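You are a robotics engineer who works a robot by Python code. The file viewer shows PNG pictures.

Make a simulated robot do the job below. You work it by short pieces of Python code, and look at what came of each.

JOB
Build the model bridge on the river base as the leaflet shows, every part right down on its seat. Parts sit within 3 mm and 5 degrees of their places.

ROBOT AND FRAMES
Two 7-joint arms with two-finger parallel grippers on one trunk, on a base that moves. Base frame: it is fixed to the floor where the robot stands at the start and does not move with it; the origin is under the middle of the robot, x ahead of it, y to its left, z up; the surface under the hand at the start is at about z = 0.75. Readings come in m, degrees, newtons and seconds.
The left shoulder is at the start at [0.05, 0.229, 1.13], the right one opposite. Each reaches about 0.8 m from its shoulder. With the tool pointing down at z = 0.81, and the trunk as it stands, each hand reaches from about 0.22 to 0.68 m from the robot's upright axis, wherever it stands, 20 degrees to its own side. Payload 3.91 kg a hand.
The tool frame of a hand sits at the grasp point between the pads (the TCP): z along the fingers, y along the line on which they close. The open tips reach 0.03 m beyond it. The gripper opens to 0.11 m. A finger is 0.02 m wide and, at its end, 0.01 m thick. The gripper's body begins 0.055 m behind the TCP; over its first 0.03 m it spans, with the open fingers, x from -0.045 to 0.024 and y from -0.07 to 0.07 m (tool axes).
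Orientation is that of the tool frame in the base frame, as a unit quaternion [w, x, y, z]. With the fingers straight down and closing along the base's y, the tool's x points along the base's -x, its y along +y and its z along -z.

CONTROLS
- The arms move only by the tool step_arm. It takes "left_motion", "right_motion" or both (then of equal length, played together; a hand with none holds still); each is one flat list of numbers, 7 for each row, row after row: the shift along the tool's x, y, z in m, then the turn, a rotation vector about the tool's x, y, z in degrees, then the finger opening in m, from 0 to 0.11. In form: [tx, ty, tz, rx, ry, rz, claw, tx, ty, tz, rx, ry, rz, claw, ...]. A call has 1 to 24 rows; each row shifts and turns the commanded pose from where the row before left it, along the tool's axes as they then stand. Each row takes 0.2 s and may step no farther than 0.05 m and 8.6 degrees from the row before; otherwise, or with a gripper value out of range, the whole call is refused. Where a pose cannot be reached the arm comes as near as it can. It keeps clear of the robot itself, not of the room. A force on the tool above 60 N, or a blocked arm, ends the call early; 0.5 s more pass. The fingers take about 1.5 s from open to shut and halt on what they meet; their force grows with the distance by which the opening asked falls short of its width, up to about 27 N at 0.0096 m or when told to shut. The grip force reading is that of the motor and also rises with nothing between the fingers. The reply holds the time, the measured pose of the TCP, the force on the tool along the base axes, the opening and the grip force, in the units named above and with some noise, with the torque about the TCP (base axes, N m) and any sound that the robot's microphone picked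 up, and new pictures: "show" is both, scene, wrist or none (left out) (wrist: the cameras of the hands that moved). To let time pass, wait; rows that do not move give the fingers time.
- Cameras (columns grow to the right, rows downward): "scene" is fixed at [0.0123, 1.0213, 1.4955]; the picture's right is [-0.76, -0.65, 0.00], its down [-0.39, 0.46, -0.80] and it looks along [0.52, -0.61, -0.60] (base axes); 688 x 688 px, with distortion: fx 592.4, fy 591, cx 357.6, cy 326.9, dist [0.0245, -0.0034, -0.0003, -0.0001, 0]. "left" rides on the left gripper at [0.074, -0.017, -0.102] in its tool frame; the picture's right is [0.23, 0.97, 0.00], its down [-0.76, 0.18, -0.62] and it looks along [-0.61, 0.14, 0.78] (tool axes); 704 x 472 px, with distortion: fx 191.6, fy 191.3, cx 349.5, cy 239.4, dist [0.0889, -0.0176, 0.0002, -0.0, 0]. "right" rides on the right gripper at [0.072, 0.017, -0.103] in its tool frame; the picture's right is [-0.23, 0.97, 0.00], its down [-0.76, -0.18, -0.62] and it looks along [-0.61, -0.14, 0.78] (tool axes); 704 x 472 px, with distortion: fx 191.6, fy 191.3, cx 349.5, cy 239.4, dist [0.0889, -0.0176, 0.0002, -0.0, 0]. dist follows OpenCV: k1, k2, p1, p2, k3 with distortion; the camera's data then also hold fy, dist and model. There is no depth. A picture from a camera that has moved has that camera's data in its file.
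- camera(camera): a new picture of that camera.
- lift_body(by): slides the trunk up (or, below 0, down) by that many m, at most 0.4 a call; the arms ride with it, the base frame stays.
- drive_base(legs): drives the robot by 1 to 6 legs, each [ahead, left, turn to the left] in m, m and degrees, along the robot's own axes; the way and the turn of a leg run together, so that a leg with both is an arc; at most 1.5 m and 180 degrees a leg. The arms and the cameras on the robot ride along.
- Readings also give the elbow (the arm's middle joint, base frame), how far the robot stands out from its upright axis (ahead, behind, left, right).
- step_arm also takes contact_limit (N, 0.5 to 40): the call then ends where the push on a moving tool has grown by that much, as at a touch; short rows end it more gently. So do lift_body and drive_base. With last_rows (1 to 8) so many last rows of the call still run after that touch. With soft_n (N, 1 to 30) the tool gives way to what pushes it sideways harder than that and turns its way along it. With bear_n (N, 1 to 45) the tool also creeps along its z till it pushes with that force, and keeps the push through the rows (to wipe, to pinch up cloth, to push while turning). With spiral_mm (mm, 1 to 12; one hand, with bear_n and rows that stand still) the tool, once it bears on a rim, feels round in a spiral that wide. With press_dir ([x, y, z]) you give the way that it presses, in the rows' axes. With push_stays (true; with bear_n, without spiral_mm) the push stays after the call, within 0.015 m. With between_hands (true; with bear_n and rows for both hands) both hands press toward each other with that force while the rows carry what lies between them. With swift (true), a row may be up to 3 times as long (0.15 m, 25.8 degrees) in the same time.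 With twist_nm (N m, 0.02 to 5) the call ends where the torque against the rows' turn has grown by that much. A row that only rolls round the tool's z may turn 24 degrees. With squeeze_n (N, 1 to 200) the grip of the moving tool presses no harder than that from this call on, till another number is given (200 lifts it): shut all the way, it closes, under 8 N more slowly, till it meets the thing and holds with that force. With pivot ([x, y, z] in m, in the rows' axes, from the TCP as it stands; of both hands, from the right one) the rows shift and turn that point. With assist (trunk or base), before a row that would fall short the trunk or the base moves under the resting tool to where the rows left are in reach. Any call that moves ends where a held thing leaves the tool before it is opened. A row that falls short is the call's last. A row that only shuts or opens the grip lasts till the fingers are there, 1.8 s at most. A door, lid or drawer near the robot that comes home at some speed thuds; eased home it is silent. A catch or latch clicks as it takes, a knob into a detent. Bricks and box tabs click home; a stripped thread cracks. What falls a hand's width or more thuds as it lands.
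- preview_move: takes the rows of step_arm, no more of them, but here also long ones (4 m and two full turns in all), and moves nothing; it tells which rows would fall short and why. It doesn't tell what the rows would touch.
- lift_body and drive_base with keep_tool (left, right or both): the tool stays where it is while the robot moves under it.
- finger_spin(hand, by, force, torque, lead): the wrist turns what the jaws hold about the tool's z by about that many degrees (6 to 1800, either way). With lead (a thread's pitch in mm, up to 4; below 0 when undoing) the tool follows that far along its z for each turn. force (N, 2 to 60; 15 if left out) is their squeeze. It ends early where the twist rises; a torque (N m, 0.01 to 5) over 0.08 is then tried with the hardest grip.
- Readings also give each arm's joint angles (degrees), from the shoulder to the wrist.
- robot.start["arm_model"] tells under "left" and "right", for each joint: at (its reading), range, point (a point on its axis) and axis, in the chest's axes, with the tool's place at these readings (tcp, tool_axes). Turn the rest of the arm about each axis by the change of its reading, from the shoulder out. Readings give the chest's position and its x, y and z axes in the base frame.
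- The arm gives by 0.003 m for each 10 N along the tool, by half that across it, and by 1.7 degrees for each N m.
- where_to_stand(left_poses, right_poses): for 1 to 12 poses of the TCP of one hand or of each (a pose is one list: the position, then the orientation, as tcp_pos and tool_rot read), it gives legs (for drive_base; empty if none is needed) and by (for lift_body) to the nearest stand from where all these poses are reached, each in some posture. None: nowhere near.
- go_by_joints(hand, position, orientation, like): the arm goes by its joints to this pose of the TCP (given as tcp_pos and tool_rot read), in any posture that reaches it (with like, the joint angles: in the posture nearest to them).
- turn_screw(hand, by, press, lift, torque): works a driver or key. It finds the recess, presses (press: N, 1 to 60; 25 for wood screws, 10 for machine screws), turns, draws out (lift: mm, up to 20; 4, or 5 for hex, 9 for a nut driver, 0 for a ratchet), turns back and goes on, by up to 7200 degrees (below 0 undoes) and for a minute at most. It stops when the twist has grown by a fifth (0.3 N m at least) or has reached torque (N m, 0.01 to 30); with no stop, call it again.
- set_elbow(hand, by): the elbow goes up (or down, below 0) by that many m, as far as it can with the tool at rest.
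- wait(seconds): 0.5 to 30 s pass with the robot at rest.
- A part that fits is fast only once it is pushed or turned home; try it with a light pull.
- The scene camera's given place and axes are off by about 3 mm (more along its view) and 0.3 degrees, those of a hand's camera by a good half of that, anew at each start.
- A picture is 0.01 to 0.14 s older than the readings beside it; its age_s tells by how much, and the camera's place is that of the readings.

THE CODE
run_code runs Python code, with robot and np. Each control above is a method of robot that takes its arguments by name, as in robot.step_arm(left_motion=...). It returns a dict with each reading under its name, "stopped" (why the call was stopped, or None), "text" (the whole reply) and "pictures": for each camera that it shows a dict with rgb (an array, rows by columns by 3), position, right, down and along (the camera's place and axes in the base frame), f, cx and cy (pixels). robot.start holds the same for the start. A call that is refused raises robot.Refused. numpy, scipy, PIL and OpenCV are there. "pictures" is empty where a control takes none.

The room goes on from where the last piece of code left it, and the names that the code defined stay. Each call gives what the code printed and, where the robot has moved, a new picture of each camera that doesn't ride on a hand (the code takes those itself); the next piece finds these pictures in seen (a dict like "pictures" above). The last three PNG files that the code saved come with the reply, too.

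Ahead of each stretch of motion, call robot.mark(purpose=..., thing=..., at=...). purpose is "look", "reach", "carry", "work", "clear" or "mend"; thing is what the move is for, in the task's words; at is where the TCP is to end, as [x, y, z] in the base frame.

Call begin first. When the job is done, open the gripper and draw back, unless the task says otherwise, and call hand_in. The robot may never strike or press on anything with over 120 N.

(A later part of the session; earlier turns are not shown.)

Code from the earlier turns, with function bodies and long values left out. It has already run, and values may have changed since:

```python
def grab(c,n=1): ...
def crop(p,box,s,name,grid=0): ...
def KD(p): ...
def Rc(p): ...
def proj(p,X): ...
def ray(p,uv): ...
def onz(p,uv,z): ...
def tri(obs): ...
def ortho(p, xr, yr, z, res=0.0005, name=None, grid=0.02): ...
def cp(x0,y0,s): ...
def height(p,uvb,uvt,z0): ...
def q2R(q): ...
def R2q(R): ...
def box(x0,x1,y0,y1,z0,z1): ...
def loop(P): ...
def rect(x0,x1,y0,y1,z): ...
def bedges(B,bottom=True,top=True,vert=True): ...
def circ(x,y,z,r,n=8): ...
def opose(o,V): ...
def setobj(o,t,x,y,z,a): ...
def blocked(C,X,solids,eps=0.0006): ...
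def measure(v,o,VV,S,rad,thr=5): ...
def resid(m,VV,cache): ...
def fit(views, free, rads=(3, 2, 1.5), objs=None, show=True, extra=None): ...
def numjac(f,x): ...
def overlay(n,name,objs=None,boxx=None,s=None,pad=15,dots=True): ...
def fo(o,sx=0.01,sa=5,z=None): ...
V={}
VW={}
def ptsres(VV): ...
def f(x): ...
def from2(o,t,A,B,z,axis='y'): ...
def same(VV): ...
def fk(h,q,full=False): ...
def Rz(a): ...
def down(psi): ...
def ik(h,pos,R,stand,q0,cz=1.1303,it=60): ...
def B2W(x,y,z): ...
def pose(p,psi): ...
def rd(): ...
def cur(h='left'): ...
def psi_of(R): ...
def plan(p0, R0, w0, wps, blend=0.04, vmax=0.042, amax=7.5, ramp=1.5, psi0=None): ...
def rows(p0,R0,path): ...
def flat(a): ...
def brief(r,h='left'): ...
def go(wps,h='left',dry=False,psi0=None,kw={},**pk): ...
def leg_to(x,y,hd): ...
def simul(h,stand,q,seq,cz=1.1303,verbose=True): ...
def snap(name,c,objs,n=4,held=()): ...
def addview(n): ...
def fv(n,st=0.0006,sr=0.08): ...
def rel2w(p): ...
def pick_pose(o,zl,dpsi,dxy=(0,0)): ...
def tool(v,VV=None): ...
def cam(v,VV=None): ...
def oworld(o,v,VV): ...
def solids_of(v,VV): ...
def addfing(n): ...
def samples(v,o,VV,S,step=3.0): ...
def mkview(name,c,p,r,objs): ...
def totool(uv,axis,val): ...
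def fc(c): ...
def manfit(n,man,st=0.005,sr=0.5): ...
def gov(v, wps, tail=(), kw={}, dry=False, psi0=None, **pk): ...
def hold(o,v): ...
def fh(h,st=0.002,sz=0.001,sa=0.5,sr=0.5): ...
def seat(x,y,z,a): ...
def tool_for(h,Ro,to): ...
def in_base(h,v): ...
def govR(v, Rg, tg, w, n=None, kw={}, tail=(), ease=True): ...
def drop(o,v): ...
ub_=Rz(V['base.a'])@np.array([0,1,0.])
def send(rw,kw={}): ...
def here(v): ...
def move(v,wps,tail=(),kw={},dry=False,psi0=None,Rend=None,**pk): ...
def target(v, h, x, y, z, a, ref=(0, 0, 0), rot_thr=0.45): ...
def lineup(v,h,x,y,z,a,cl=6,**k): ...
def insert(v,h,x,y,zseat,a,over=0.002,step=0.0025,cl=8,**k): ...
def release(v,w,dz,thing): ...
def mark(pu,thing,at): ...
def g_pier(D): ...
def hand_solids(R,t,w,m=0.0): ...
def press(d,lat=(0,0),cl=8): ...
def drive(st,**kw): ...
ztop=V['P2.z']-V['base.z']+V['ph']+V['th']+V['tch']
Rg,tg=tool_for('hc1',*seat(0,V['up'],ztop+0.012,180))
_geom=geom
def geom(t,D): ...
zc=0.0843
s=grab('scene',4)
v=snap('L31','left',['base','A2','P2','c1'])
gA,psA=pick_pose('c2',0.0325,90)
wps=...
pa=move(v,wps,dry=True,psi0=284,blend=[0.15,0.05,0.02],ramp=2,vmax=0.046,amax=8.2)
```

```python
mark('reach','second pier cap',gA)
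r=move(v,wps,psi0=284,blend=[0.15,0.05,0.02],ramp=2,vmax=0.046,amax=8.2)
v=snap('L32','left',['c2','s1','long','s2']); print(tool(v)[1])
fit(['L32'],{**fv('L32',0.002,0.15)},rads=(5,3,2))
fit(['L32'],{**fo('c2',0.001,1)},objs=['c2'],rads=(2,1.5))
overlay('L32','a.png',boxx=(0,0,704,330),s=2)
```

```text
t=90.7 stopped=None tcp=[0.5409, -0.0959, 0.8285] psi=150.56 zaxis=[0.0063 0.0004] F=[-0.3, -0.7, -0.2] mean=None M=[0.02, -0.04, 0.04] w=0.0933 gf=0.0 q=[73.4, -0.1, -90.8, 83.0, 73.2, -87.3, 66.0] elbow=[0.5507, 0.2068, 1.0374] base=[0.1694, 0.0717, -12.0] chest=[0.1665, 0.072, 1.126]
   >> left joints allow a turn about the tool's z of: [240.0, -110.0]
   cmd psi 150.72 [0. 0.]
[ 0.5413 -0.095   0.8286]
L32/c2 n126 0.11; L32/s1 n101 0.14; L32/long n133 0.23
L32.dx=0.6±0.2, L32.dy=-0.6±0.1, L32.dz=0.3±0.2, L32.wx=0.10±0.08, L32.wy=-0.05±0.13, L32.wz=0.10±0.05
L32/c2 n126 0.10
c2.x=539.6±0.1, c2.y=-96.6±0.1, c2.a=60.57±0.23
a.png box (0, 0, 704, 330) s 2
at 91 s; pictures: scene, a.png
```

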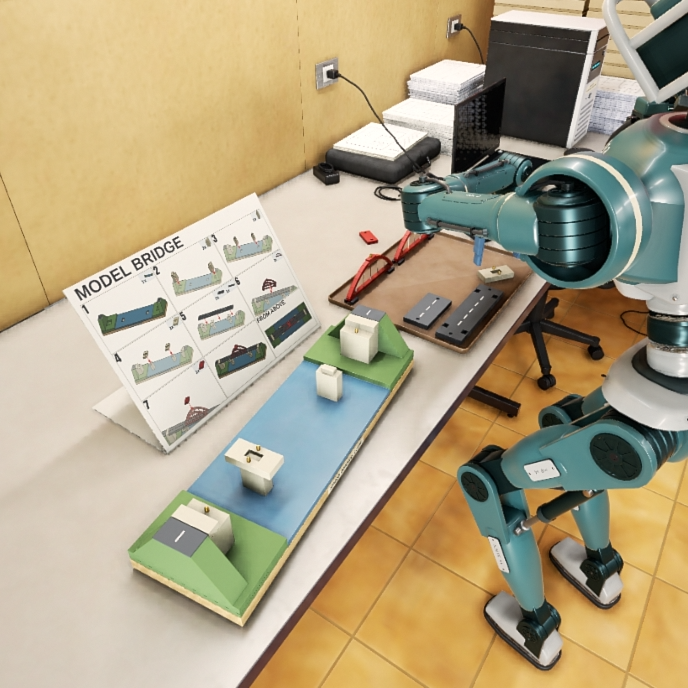

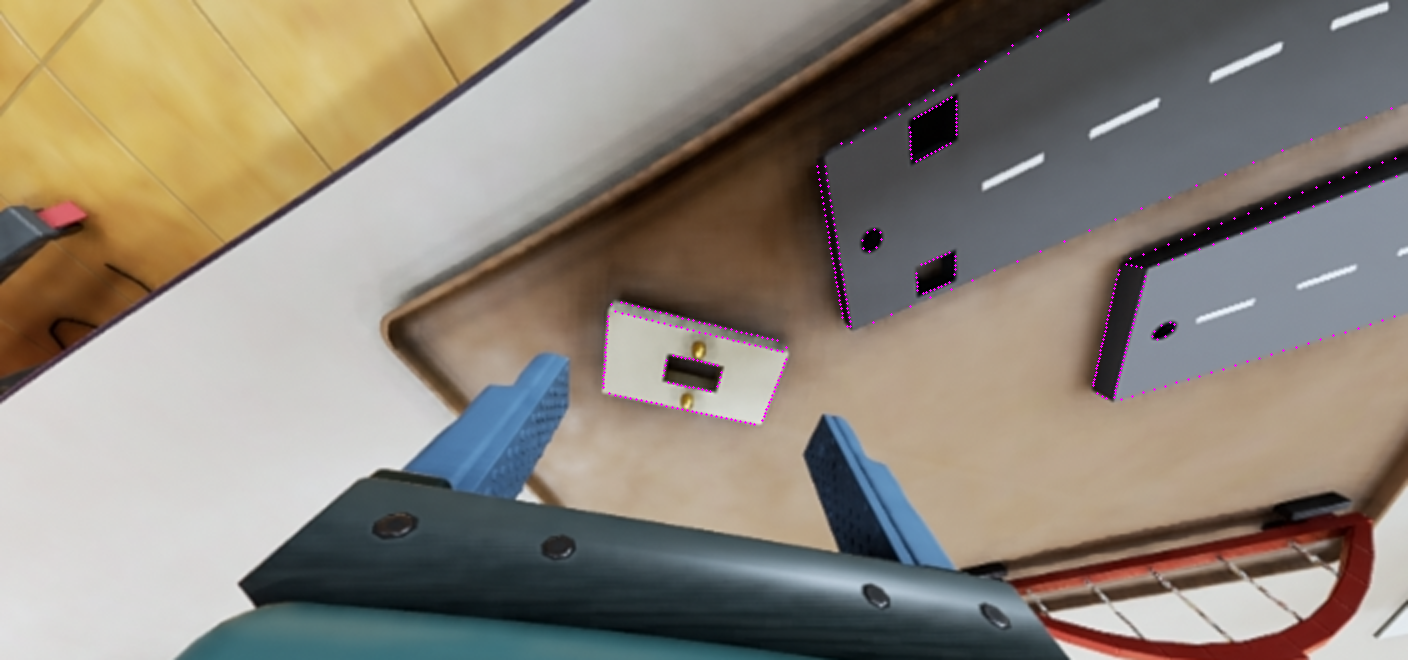

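```python
gA,psA=pick_pose('c2',0.0325,90); print(gA,psA)
r=move(v,[(gA+[0,0,0.028],psA,0.09),(gA,psA,0.088)],tail=[0.058],vmax=0.018,blend=0.008)
v=snap('L33','left',['c2','s1','long'])
fit(['L33'],fv('L33',0.001,0.15),rads=(3,2))
h=hold('c2',v); fit(['L33'],fh(h),objs=[h],rads=(2,1.5))
overlay('L33','b.png',objs=[h],pad=25); print(tool(v))
ztop=0.0945
Rg,tg=tool_for(h,*seat(0,-0.1093,ztop+0.012,0)); print(tg,psi_of(Rg))
p0=here(v)
wps=[(np.r_[p0[:2]+[0.002,0.01],0.9],149,0.058),(np.array([0.572,0.24,0.93]),122,0.058),(np.r_[(tg-0.02*ub_)[:2],0.93],psi_of(Rg),0.058),(tg,psi_of(Rg),0.058)]
pa=move(v,wps,dry=True,blend=[0.06,0.1,0.03],ramp=2.5,Rend=Rg); print(np.array([np.r_[p,psi_of(R)] for p,R,w in pa]))
```

```text
[ 0.5396 -0.0966  0.7888] 150.5679946073502
t=92.4 stopped=None tcp=[0.539, -0.097, 0.7883] psi=150.56 zaxis=[0.0063 0.0004] F=[-0.1, 0.0, -1.0] mean=None M=[0.01, -0.03, 0.0] w=0.0753 gf=27.5 q=[70.0, -1.0, -94.2, 79.7, 70.5, -83.0, 65.2] elbow=[0.5413, 0.2022, 1.0185] base=[0.1694, 0.0716, -12.0] chest=[0.1663, 0.0716, 1.1284]
   >> left joints allow a turn about the tool's z of: [240.0, -140.0]
   cmd psi 150.57 [0. 0.]
L33/c2 n142 0.20; L33/s1 n86 0.20; L33/long n150 0.21
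L33.dx=-0.3±0.1, L33.dy=1.0±0.1, L33.dz=1.0±0.2, L33.wx=0.18±0.07, L33.wy=-0.07±0.12, L33.wz=0.08±0.05
L33/hc2 n141 0.16
hc2.x=-0.4±0.2, hc2.y=-0.0±0.1, hc2.z=32.1±0.3, hc2.a=90.09±0.27, hc2.r=180.47±0.43, hc2.p=-0.33±0.41
b.png box (268, 145, 429, 264) s 8
(array([[-0.8716,  0.4902,  0.0067],
       [ 0.4902,  0.8716,  0.0028],
       [-0.0044,  0.0057, -1.    ]]), array([ 0.539 , -0.0964,  0.7885]))
[0.5374 0.4782 0.8906] 104.25901559690737
19 rows; every row is in reach
[[  0.5391  -0.0957   0.7967 150.4528]
 [  0.5396  -0.0935   0.8213 150.1072]
 [  0.5405  -0.088    0.862  149.3884]
 [  0.543   -0.0641   0.8941 147.2049]
 [  0.5468  -0.0252   0.9056 143.9343]
 [  0.5507   0.0156   0.9094 140.5618]
 [  0.5545   0.0564   0.9131 137.1893]
 [  0.5584   0.0972   0.9169 133.8168]
 [  0.5623   0.1379   0.9206 130.4443]
 [  0.5653   0.1788   0.924  127.0698]
 [  0.5664   0.2198   0.9267 123.6963]
 [  0.5656   0.2609   0.9286 120.3325]
 [  0.5628   0.3019   0.9297 116.9873]
 [  0.5581   0.3427   0.93   113.6688]
 [  0.5525   0.3835   0.93   110.3638]
 [  0.547    0.4242   0.93   107.0588]
 [  0.5412   0.4623   0.919  104.4146]
 [  0.5383   0.4745   0.8979 104.2591]
 [  0.5374   0.4782   0.8906 104.259 ]]
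at 92 s; pictures: scene, b.png
```

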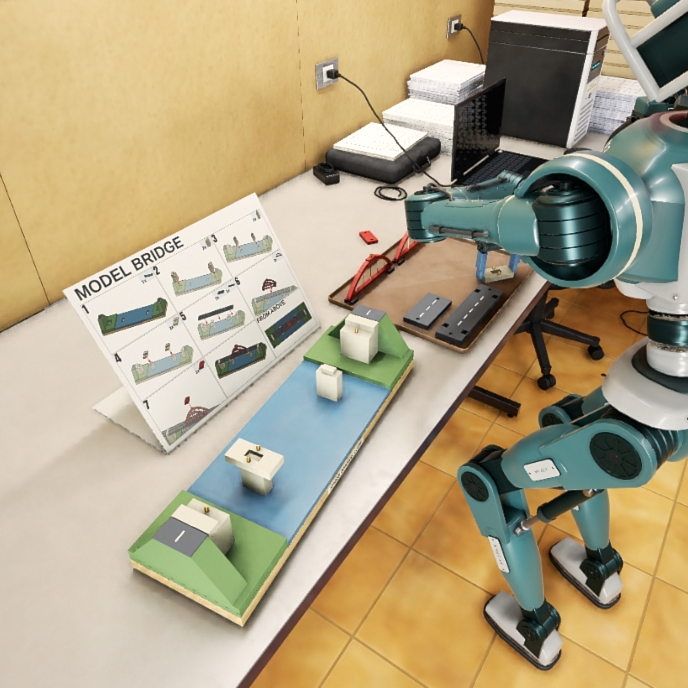

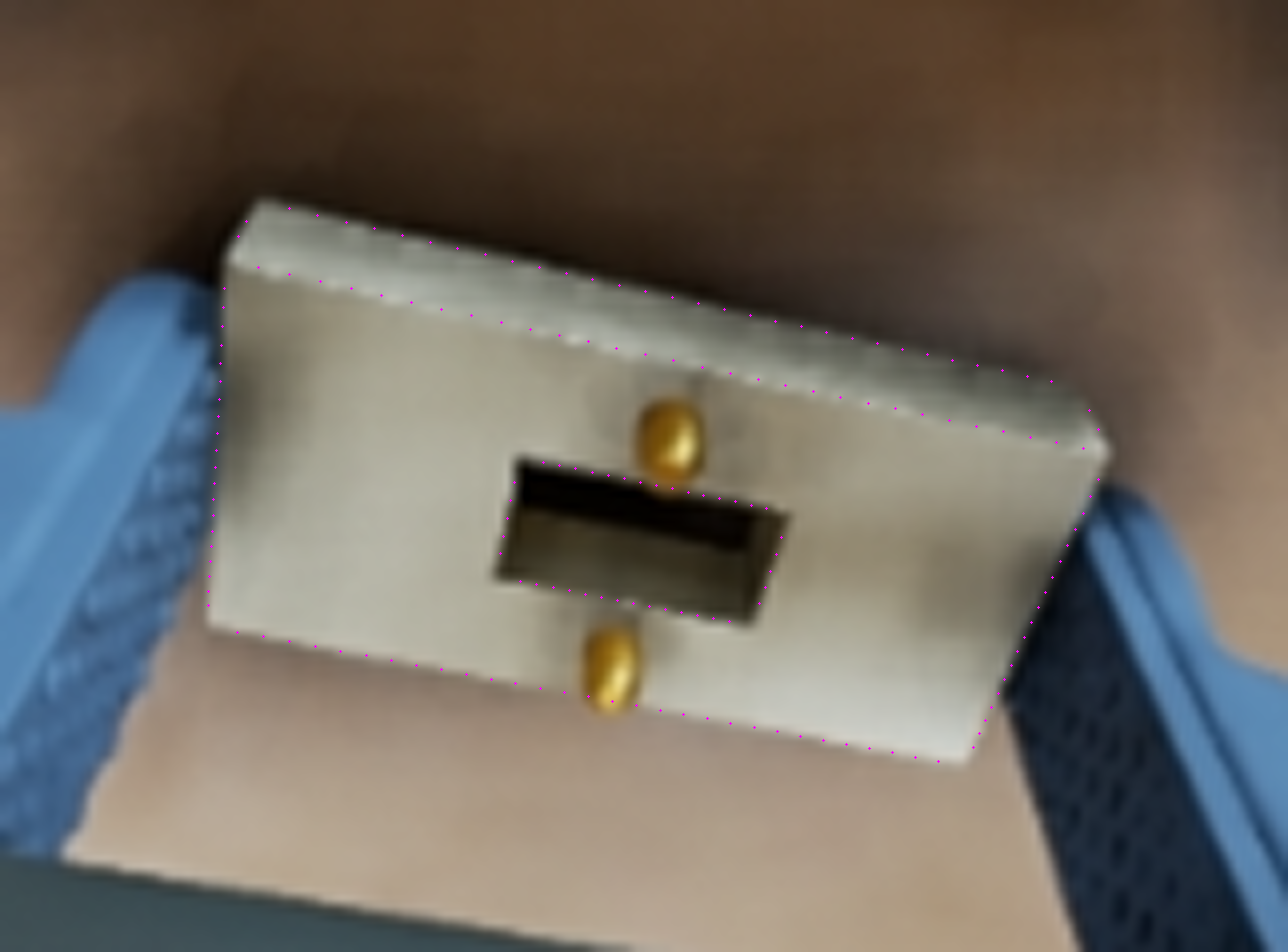

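```python
zc=0.085
mark('carry','second pier cap',tool_for('hc2',*seat(0,-0.1093,zc,0))[1])
r=move(v,wps,blend=[0.06,0.1,0.03],ramp=2.5,Rend=Rg)
v=snap('L34','left',['base','A1','P1','P2','c1'],held=['hc2']); print(tool(v)[1],tg)
fit(['L34'],{**fv('L34',0.002,0.15),**fh('hc2',0.0005,0.0005,0.3,0.3)},rads=(4,3,2,1.5))
print(in_base('hc2',v),'target',in_base('P1',v),ztop)
overlay('L34','a.png',boxx=(150,0,600,310),s=3)
```

```text
t=96.6 stopped=None tcp=[0.5334, 0.4787, 0.8879] psi=104.22 zaxis=[ 0.01   -0.0002] F=[0.0, 0.0, 0.1] mean=None M=[-0.02, 0.01, 0.0] w=0.0752 gf=26.9 q=[72.3, 106.1, -85.8, 121.1, 87.2, -75.9, -48.2] elbow=[0.2649, 0.5929, 1.1505] base=[0.1694, 0.0716, -12.0] chest=[0.1663, 0.0717, 1.1284]
   >> left joints allow a turn about the tool's z of: [120.0, -220.0]
   cmd psi 104.26 [ 0.0077 -0.0065]
[0.5358 0.4785 0.8893] [0.5374 0.4782 0.8906]
L34/base n58 0.15; L34/A1 n4 0.42; L34/P1 n8 0.30; L34/hc2 n128 0.24
L34.dx=-0.5±0.3, L34.dy=-1.0±0.4, L34.dz=0.3±0.5, L34.wx=0.01±0.14, L34.wy=-0.03±0.14, L34.wz=-0.02±0.12, hc2.x=-0.5±0.2, hc2.y=-0.2±0.1, hc2.z=32.2±0.3, hc2.a=90.13±0.22, hc2.r=180.55±0.28, hc2.p=-0.37±0.27
(array([  -2.21, -109.26,  105.37]), array([ 0.4 , -0.26,  0.19])) target (array([  -0.07, -109.25,   20.8 ]), array([   0.  ,    0.  , -179.84])) 0.0945
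a.png box (150, 0, 600, 310) s 3
at 97 s; pictures: scene, a.png
```

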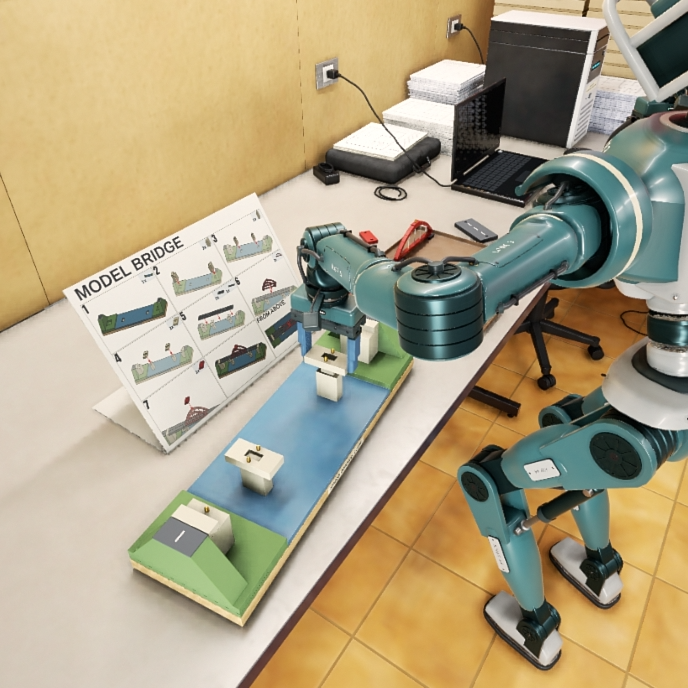

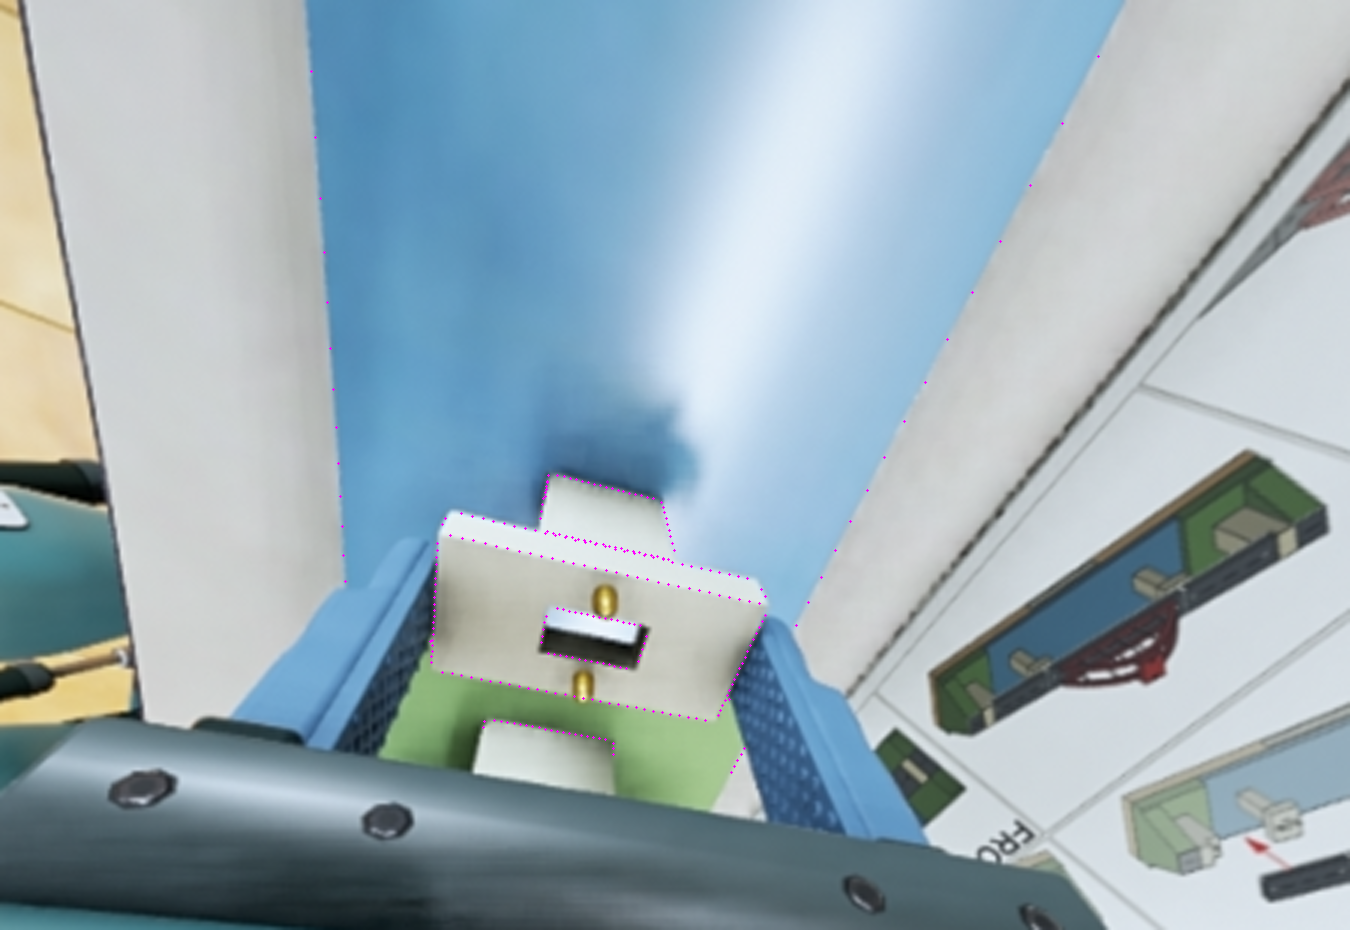

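```python
r=insert(v,'hc2',0.0,-0.1093,zc,0,step=0.003,over=0.003)
v=snap('L35','left',['base','A1','P1'],held=['hc2'])
fit(['L35'],{**fv('L35',0.002,0.15),**fh('hc2',0.0005,0.0005,0.3,0.3)},rads=(3,2,1.5))
print(in_base('hc2',v),'target',zc)
overlay('L35','b.png',boxx=(280,130,420,270),s=7,dots=False)
```

```text
shift [  2.2   0.7 -23.4] turn [-0.36  0.    0.  ]
t=99.0 stopped=None tcp=[0.539, 0.4781, 0.8689] psi=104.29 zaxis=[ 0.0098 -0.0102] F=[-0.6, 0.5, 5.7] mean=[-1.37, 0.93, 4.98] M=[0.06, 0.08, 0.02] w=0.0752 gf=26.7 q=[70.4, 104.4, -88.1, 119.3, 86.1, -72.1, -48.2] elbow=[0.2731, 0.5951, 1.1488] base=[0.1694, 0.0717, -12.0] chest=[0.1659, 0.0714, 1.1284]
   >> left joints allow a turn about the tool's z of: [120.0, -220.0]
   cmd psi 104.26 [ 0.0077 -0.0129]
L35/base n60 0.33; L35/P1 n10 0.47; L35/hc2 n133 0.18
L35.dx=0.4±0.3, L35.dy=-0.5±0.5, L35.dz=-1.5±0.7, L35.wx=0.05±0.15, L35.wy=-0.00±0.14, L35.wz=-0.03±0.13, hc2.x=-0.5±0.2, hc2.y=-0.2±0.1, hc2.z=32.2±0.3, hc2.a=90.14±0.22, hc2.r=180.61±0.27, hc2.p=-0.39±0.27
(array([   0.35, -110.87,   83.89]), array([-0.05, -0.03,  0.18])) target 0.085
b.png box (280, 130, 420, 270) s 7
at 99 s; pictures: scene, b.png
```

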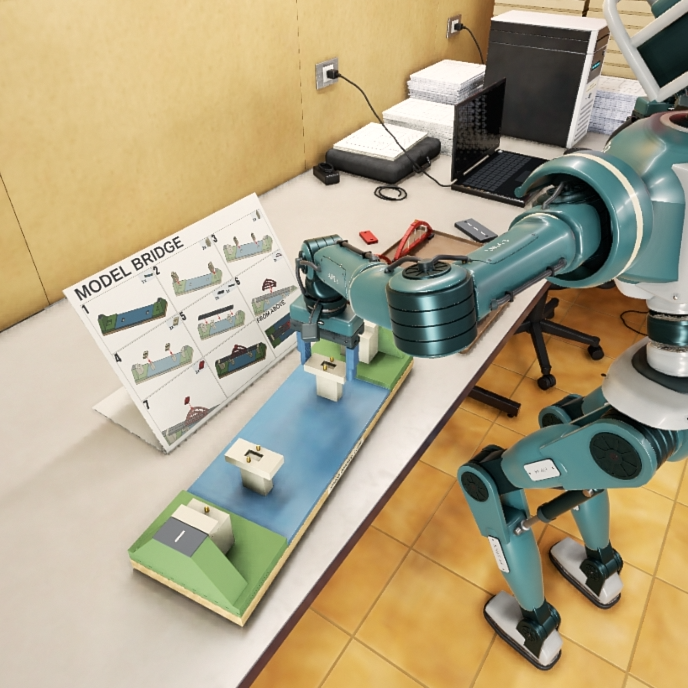

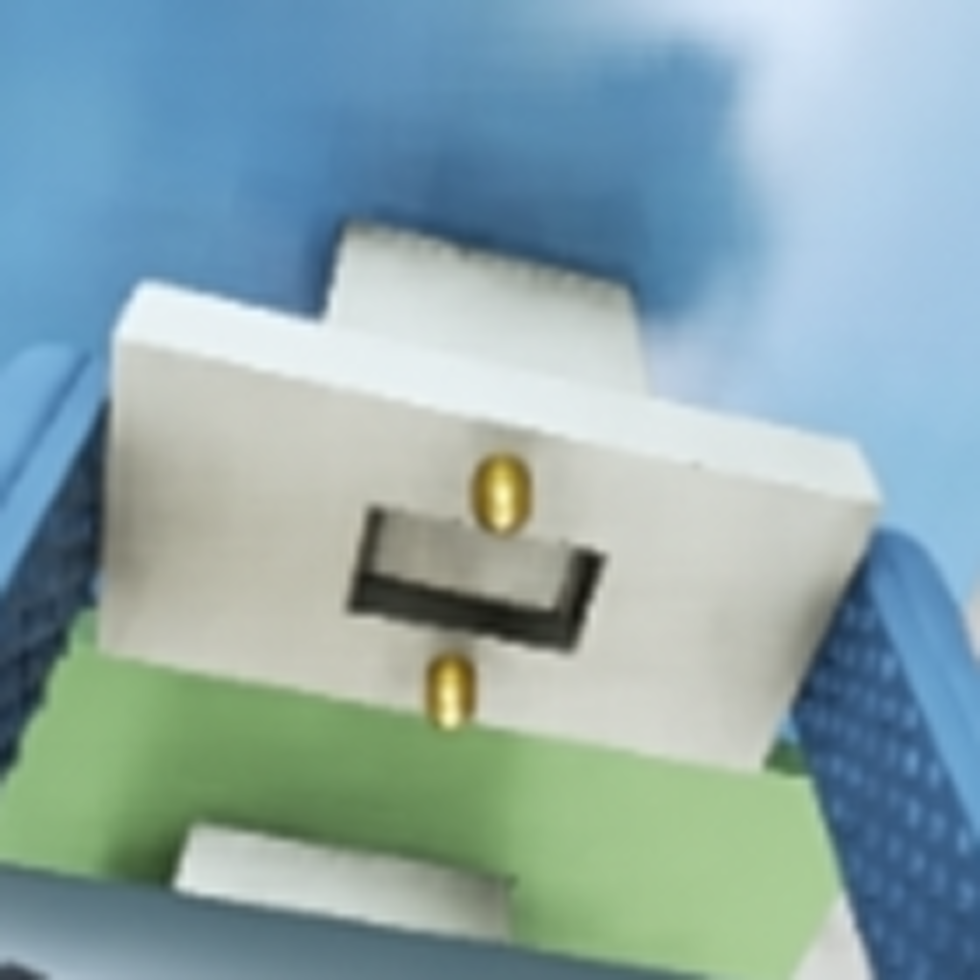

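```python
drop('c2',v)
r=release(v,0.092,0.052,'second pier cap')
v=snap('L36','left',['base','A1','P1','c2'])
fit(['L36'],{**fv('L36',0.0015,0.12),**fo('c2',0.002,0.5,0.001)},rads=(3,2,1.5)); print(in_base('c2',v))
gA,psA=pick_pose('s1',0.032,90); print(gA,psA)
wps=[(gA+[0.0,0.06,0.13],psA+1,0.074),(gA+[0,0,0.075],psA,0.072),(gA+[0,0,0.035],psA,0.072)]
pa=move(v,wps,dry=True,psi0=104,blend=[0.05,0.02],ramp=2); print(np.array([np.r_[p,psi_of(R)] for p,R,w in pa]))
overlay('L36','a.png',boxx=(200,50,520,290),s=4)
```

```text
t=100.9 stopped=None tcp=[0.5381, 0.4775, 0.9188] psi=104.38 zaxis=[ 0.0102 -0.013 ] F=[-0.5, -0.1, 0.6] mean=None M=[-0.05, 0.03, -0.01] w=0.0924 gf=0.0 q=[73.0, 106.6, -80.5, 120.9, 91.0, -80.9, -49.1] elbow=[0.2594, 0.594, 1.152] base=[0.1694, 0.0716, -12.0] chest=[0.1663, 0.0716, 1.1284]
   >> left joints allow a turn about the tool's z of: [120.0, -220.0]
   cmd psi 104.26 [ 0.0077 -0.0129]
L36/base n118 0.11; L36/A1 n13 0.11; L36/P1 n7 0.44; L36/c2 n96 0.16
L36.dx=-0.4±0.3, L36.dy=-0.3±0.4, L36.dz=-1.0±0.5, L36.wx=-0.00±0.11, L36.wy=-0.00±0.11, L36.wz=0.01±0.09, c2.x=539.0±0.3, c2.y=476.4±0.4, c2.a=14.29±0.32, c2.z=836.8±0.7
(array([   0.95, -110.79,   84.78]), array([0.  , 0.  , 0.13]))
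[0.5733 0.1303 0.7883] 97.17008360626862
12 rows; every row is in reach
[[  0.5403   0.4665   0.9194 104.047 ]
 [  0.5439   0.4365   0.9193 103.4081]
 [  0.5487   0.3964   0.9191 102.5561]
 [  0.5535   0.3564   0.919  101.7041]
 [  0.5582   0.3163   0.9188 100.8521]
 [  0.563    0.2763   0.9186 100.0001]
 [  0.5678   0.2362   0.9184  99.1483]
 [  0.5717   0.1968   0.912   98.3402]
 [  0.5733   0.162    0.8922  97.6984]
 [  0.5733   0.1346   0.863   97.2419]
 [  0.5733   0.1303   0.8334  97.1701]
 [  0.5733   0.1303   0.8233  97.1701]]
a.png box (200, 50, 520, 290) s 4
at 101 s; pictures: scene, a.png
```

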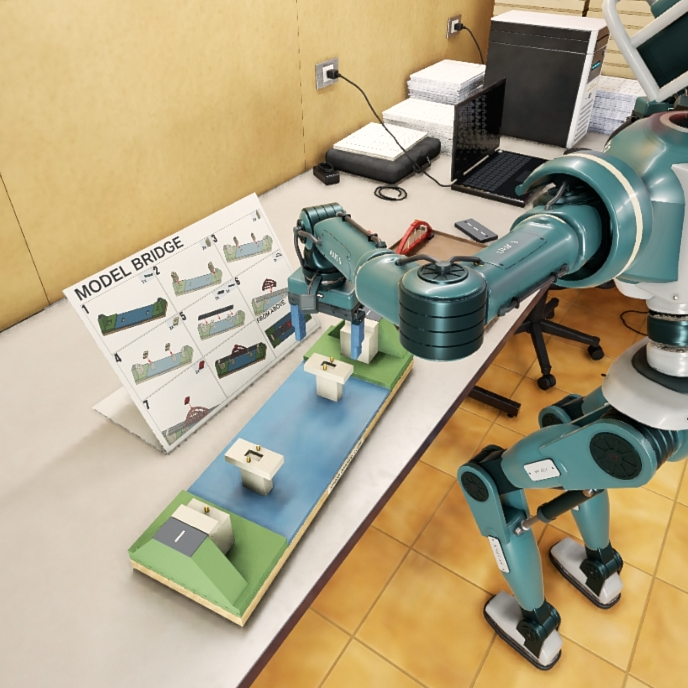

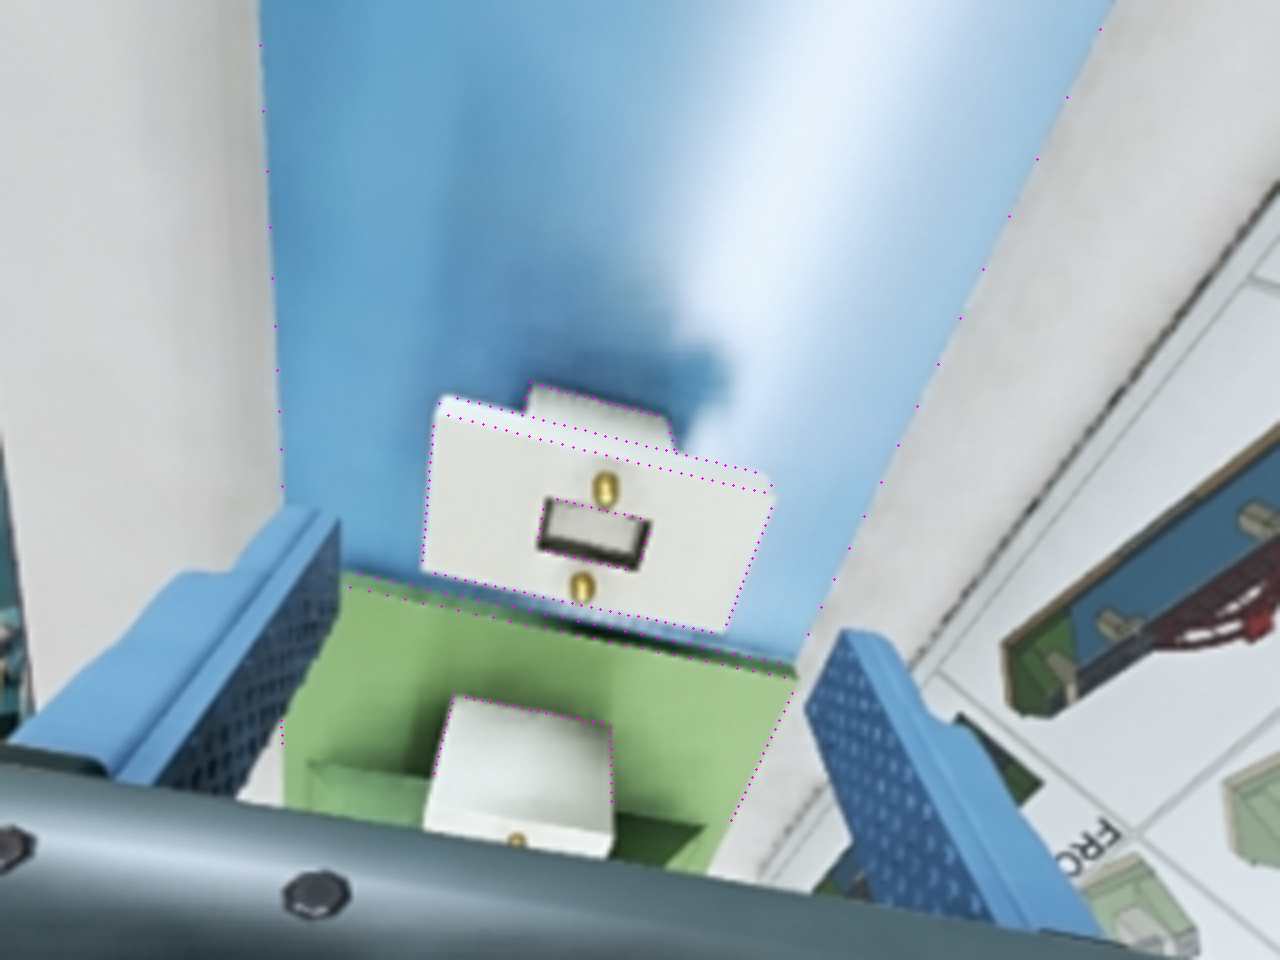

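```python
mark('reach','first short deck',gA)
r=move(v,wps,psi0=104,blend=[0.05,0.02],ramp=2)
v=snap('L37','left',['s1','long','base']); print(tool(v)[1])
fit(['L37'],{**fv('L37',0.002,0.15)},rads=(5,3,2))
fit(['L37'],{**fo('s1',0.001,1)},objs=['s1'],rads=(2,1.5))
overlay('L37','a.png',boxx=(0,0,704,330),s=2)
s=snap('S3','scene',['base','A1','A2','P1','P2','c1','c2'],8); s['mask']=[[(280,60),(688,60),(688,340),(520,295),(380,290),(330,290),(285,290)]]
fit(['S3'],{**fo('c1',0.002,1,0.0005),**fo('c2',0.002,1,0.0005),**fo('P1',0.001,1),**fo('P2',0.001,1),'P1.r':1,'P1.p':1,'P2.r':1,'P2.p':1},objs=['P1','P2','c1','c2'],rads=(2,1.5))
for o in ('P1','P2','c1','c2'): print(o,in_base(o,s))
overlay('S3','b.png',boxx=(285,295,415,415),s=8)
```

```text
t=103.9 stopped=None tcp=[0.573, 0.1316, 0.8222] psi=97.06 zaxis=[0.0013 0.0015] F=[-0.5, -0.5, -0.1] mean=None M=[-0.01, 0.03, 0.04] w=0.0721 gf=0.1 q=[68.7, 42.1, -87.1, 114.5, 70.8, -86.3, 1.7] elbow=[0.5231, 0.4263, 1.0382] base=[0.1694, 0.0716, -12.0] chest=[0.1667, 0.0717, 1.1273]
   >> left joints allow a turn about the tool's z of: [180.0, -180.0]
   cmd psi 97.17 [0. 0.]
[0.5728 0.131  0.8231]
L37/s1 n141 0.16; L37/long n142 0.30
L37.dx=0.7±0.2, L37.dy=0.3±0.2, L37.dz=0.9±0.3, L37.wx=0.10±0.13, L37.wy=-0.01±0.13, L37.wz=-0.02±0.06
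L37/s1 n141 0.15
s1.x=573.2±0.1, s1.y=130.3±0.1, s1.a=7.15±0.17
a.png box (0, 0, 704, 330) s 2
S3/P1 n15 0.17; S3/P2 n15 0.42; S3/c1 n65 0.06; S3/c2 n51 0.10
c1.x=484.6±0.5, c1.y=689.0±0.3, c1.a=-165.82±0.56, c1.z=837.3±0.5, c2.x=539.5±0.6, c2.y=476.4±0.6, c2.a=14.41±0.76, c2.z=836.8±0.5, P1.x=537.7±0.8, P1.y=477.6±0.8, P1.a=-165.75±0.93, P2.x=484.4±0.9, P2.y=690.0±0.8, P2.a=-165.76±0.96, P1.r=-0.03±0.95, P1.p=0.03±0.86, P2.r=-0.08±0.96, P2.p=0.08±0.94
P1 (array([  -0.05, -109.26,   20.8 ]), array([  -0.03,    0.03, -179.92]))
P2 (array([  0.28, 109.76,  21.61]), array([  -0.08,    0.08, -179.93]))
c1 (array([  0.28, 108.64,  85.28]), array([   0.  ,    0.  , -179.99]))
c2 (array([   1.38, -110.91,   84.81]), array([0.  , 0.  , 0.25]))
b.png box (285, 295, 415, 415) s 8
at 104 s; pictures: scene, a.png, b.png
```

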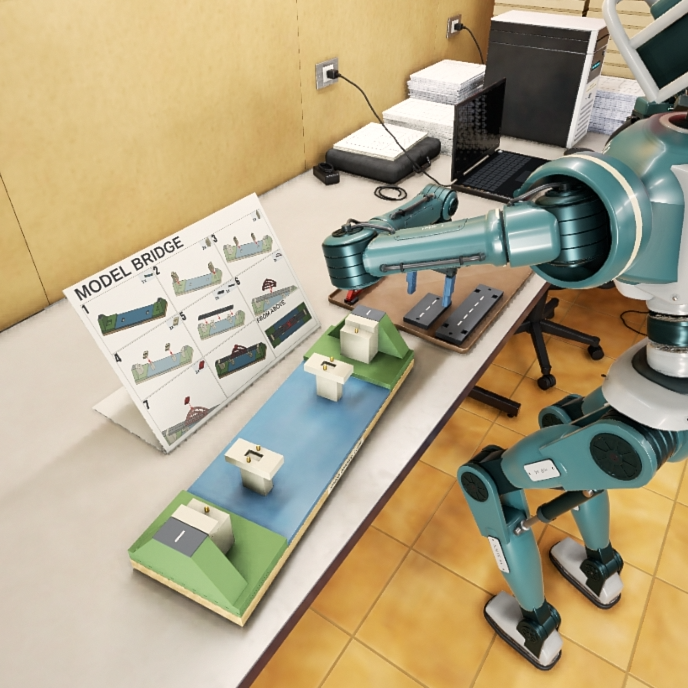

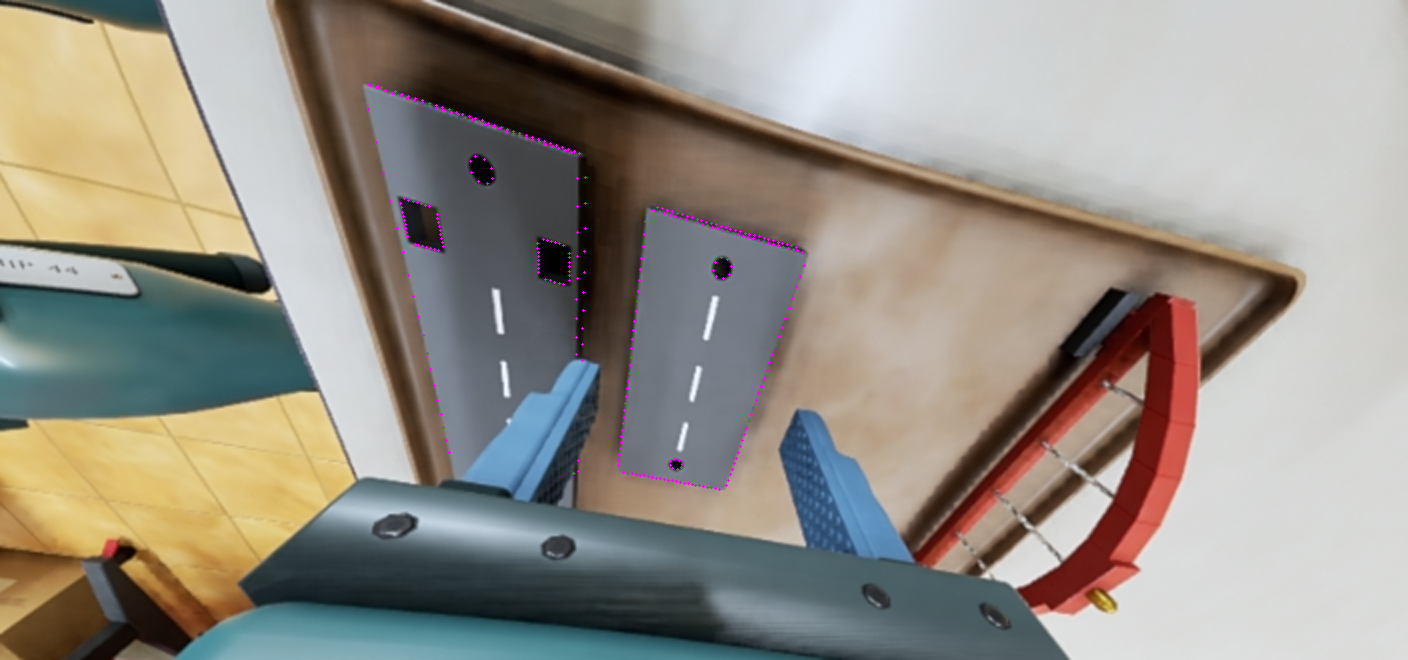

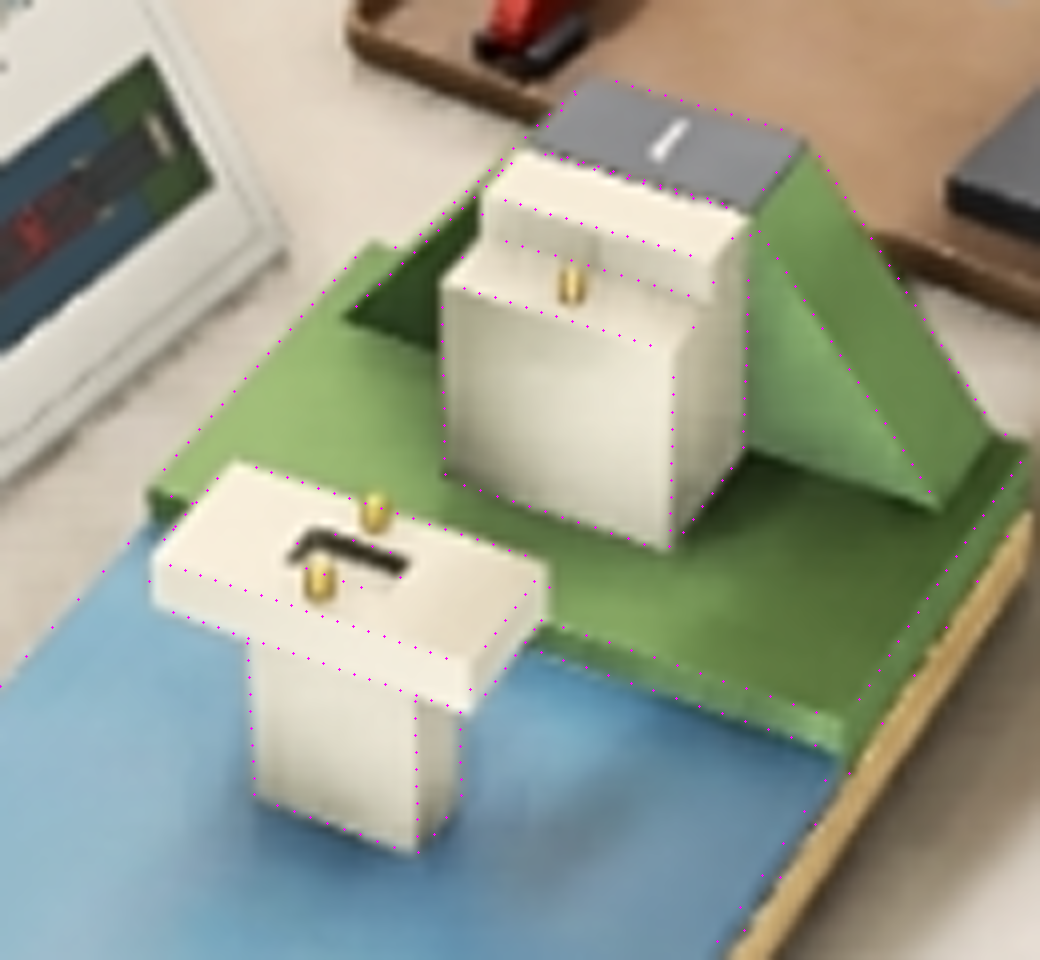

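```python
def local(n,o,uv,z):
    v_=VW[n]; p=cam(v_); R,t=oworld(o,v_,V); d=R.T@ray(p,uv)[0]; c_=R.T@(p['position']-t); return np.round((c_+d*(z-c_[2])/d[2])*1000,1)
k=cp(300,135,10); print('abut pin front',local('L4','hA1',k(524,772),V['ah']),'sides',local('L4','hA1',k(470,830),V['ah']+.001),local('L4','hA1',k(578,835),V['ah']+.001))
k=cp(290,140,9); print('cap pin fronts',local('L29','hc1',k(560,480),V['ch']),local('L29','hc1',k(493,740),V['ch']),'sides',local('L29','hc1',k(521,520),V['ch']+.001),local('L29','hc1',k(596,525),V['ch']+.001))
fit(['L37','L32','L26','L14'],{k:0.001 for k in ('dx','dh','sy','shy','hr','ly','lhy','qx','qy','qa','qb')},objs=['s1','long'],rads=(2,1.5))
gA,psA=pick_pose('s1',0.032,90); print(gA,psA)
r=move(v,[(gA+[0,0,0.024],psA,0.067),(gA,psA,0.067)],tail=[0.04],vmax=0.014,blend=0.008)
v=snap('L38','left',['s1','long'])
fit(['L38'],fv('L38',0.001,0.15),rads=(3,2))
h=hold('s1',v); fit(['L38'],fh(h),objs=[h],rads=(2,1.5))
overlay('L38','b.png',boxx=(60,0,520,300)); print(tool(v))
```

```text
abut pin front [-0.6 15.2 68.5] sides [-2.9 11.2 69.5] [ 3.4 12.3 69.5]
cap pin fronts [-0.5 14.6 13.2] [-0.5 -9.4 13.2] sides [-2.8 11.2 14.2] [ 2.9 12.1 14.2]
L37/s1 n142 0.19; L37/long n141 0.18; L32/s1 n100 0.19; L32/long n135 0.11; L26/s1 n22 0.26; L26/long n182 0.13; L14/s1 n103 0.19; L14/long n24 0.14
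dx=28.9±0.0, dh=11.4±0.1, sy=56.2±0.1, shy=45.2±0.2, hr=3.6±0.1, ly=108.9±0.0, lhy=97.8±0.2, qx=20.9±0.1, qy=77.8±0.1, qa=5.5±0.1, qb=6.5±0.1
[0.5732 0.1303 0.7883] 97.15228143480635
t=105.7 stopped=None tcp=[0.5728, 0.1321, 0.7863] psi=97.06 zaxis=[0.0013 0.0015] F=[-0.1, 0.7, -0.7] mean=None M=[-0.02, 0.0, -0.01] w=0.0571 gf=26.8 q=[65.1, 41.1, -89.1, 111.5, 66.6, -82.7, 0.8] elbow=[0.5232, 0.4254, 1.0225] base=[0.1694, 0.0716, -12.0] chest=[0.1667, 0.0717, 1.1273]
   >> left joints allow a turn about the tool's z of: [180.0, -190.0]
   cmd psi 97.15 [0. 0.]
L38/s1 n113 0.16; L38/long n154 0.22
L38.dx=1.3±0.1, L38.dy=0.3±0.1, L38.dz=0.5±0.3, L38.wx=0.12±0.13, L38.wy=-0.04±0.13, L38.wz=-0.03±0.05
L38/hs1 n113 0.12
hs1.x=-0.8±0.1, hs1.y=-0.2±0.2, hs1.z=31.5±0.6, hs1.a=90.00±0.17, hs1.r=179.95±0.39, hs1.p=-0.12±0.48
b.png box (60, 0, 520, 300) s 2
(array([[-0.123 ,  0.9924,  0.0017],
       [ 0.9924,  0.123 ,  0.0033],
       [ 0.0031,  0.0021, -1.    ]]), array([0.5731, 0.1311, 0.788 ]))
at 106 s; pictures: scene, b.png
```

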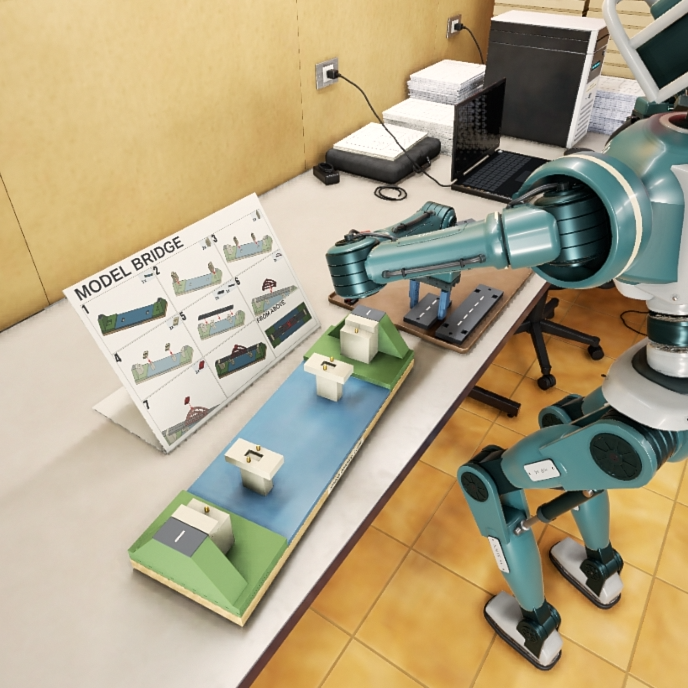

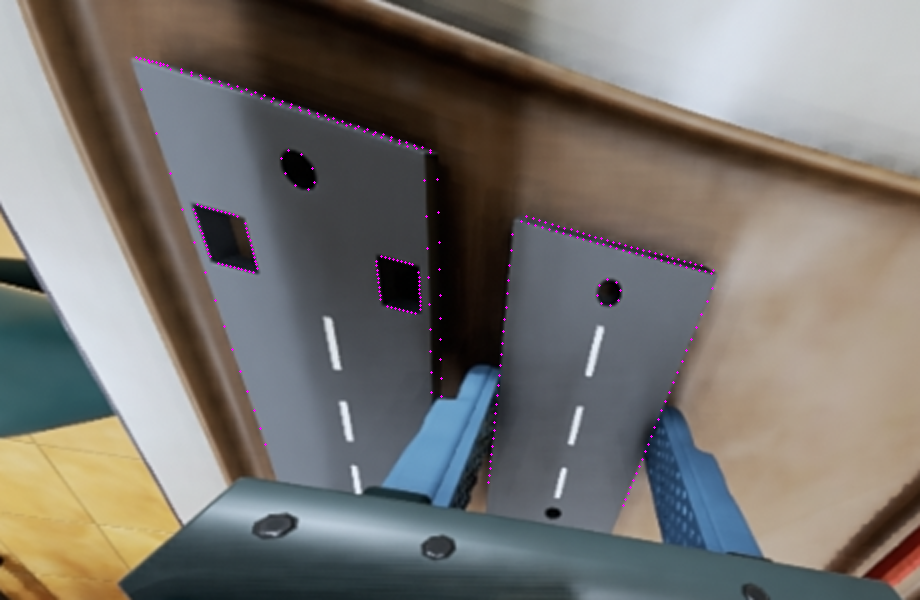

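```python
zD=0.0992; uS=0.1664
Rg,tg=tool_for('hs1',*seat(0,uS,0.119,0)); print(tg,psi_of(Rg))
p0=here(v)
wps=[(np.r_[p0[:2]+[0,0.005],0.925],97.5,0.04),(np.array([0.56,0.36,0.928]),100,0.04),(np.r_[(tg-0.02*ub_)[:2],0.928],psi_of(Rg),0.04),(tg,psi_of(Rg),0.04)]
pa=move(v,wps,dry=True,blend=[0.06,0.1,0.03],ramp=2.5,Rend=Rg); print(np.array([np.r_[p,psi_of(R)] for p,R,w in pa]))
```

```text
[0.4702 0.7457 0.9025] 104.16361811453162
21 rows; every row is in reach
[[  0.5731   0.1314   0.796   97.1726]
 [  0.5731   0.1322   0.82    97.2335]
 [  0.5731   0.1337   0.86    97.3351]
 [  0.5727   0.142    0.8988  97.5103]
 [  0.5709   0.1727   0.9227  97.9033]
 [  0.5686   0.2125   0.926   98.3527]
 [  0.5663   0.2524   0.9266  98.7992]
 [  0.5635   0.2924   0.9271  99.2459]
 [  0.5594   0.3323   0.9275  99.6929]
 [  0.5539   0.3719   0.9277 100.1396]
 [  0.5471   0.4114   0.9279 100.5856]
 [  0.539    0.4506   0.928  101.0304]
 [  0.5299   0.4897   0.928  101.474 ]
 [  0.5209   0.5287   0.928  101.9177]
 [  0.5118   0.5677   0.928  102.3613]
 [  0.5028   0.6068   0.928  102.8049]
 [  0.4937   0.6458   0.928  103.2485]
 [  0.4847   0.6848   0.928  103.6922]
 [  0.4757   0.7234   0.9241 104.0971]
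 [  0.4714   0.7409   0.9088 104.1636]
 [  0.4702   0.7457   0.9025 104.1636]]
at 106 s; pictures: scene
```

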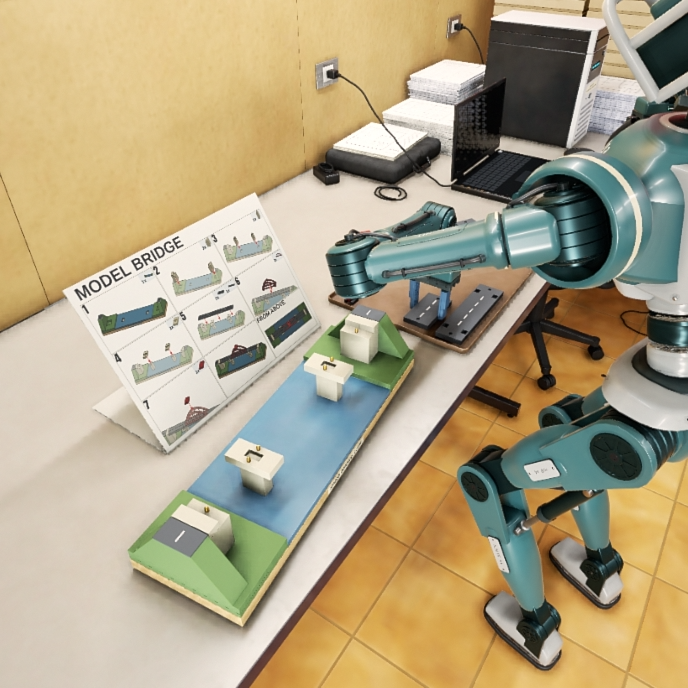

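```python
mark('carry','first short deck',tool_for('hs1',*seat(0,uS,zD,0))[1])
r=move(v,wps,blend=[0.06,0.1,0.03],ramp=2.5,Rend=Rg)
v=snap('L39','left',['base','A2','P2','c1'],held=['hs1']); print(tool(v)[1],tg)
fit(['L39'],{**fv('L39',0.002,0.15),**fh('hs1',0.0005,0.0005,0.3,0.4)},rads=(4,3,2,1.5))
print(in_base('hs1',v),'target',in_base('c1',v),in_base('A2',v))
overlay('L39','a.png',boxx=(150,0,600,310),s=3)
s=snap('S4','scene',['A2','c1'],6); crop(s,(160,400,310,560),6,'b.png')
```

```text
t=110.3 stopped=None tcp=[0.468, 0.7457, 0.9009] psi=104.22 zaxis=[0.0056 0.0007] F=[-0.3, 0.5, -0.9] mean=None M=[0.0, 0.02, 0.0] w=0.0567 gf=27.0 q=[73.7, 114.9, -90.9, 76.4, 100.6, -76.2, -103.7] elbow=[0.2163, 0.5907, 1.1582] base=[0.1694, 0.0716, -12.0] chest=[0.1673, 0.071, 1.1255]
   >> left joints allow a turn about the tool's z of: [70.0, -280.0]
   cmd psi 104.16 [0.0017 0.0013]
[0.4686 0.7452 0.9012] [0.4702 0.7457 0.9025]
L39/base n164 0.15; L39/A2 n93 0.12; L39/c1 n9 0.15; L39/hs1 n117 0.18
L39.dx=0.4±0.1, L39.dy=-1.6±0.1, L39.dz=0.1±0.2, L39.wx=-0.07±0.07, L39.wy=-0.12±0.07, L39.wz=0.05±0.06, hs1.x=-0.8±0.1, hs1.y=-0.2±0.1, hs1.z=31.7±0.3, hs1.a=89.93±0.14, hs1.r=180.25±0.31, hs1.p=-0.16±0.38
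(array([ -1.51, 164.6 , 117.64]), array([ 0.23, -0.29,  0.23])) target (array([  0.28, 108.64,  85.28]), array([   0.  ,    0.  , -179.99])) (array([ -0.05, 224.04,  30.94]), array([   0.  ,    0.  , -179.48]))
a.png box (150, 0, 600, 310) s 3
at 110 s; pictures: scene, a.png, b.png
```

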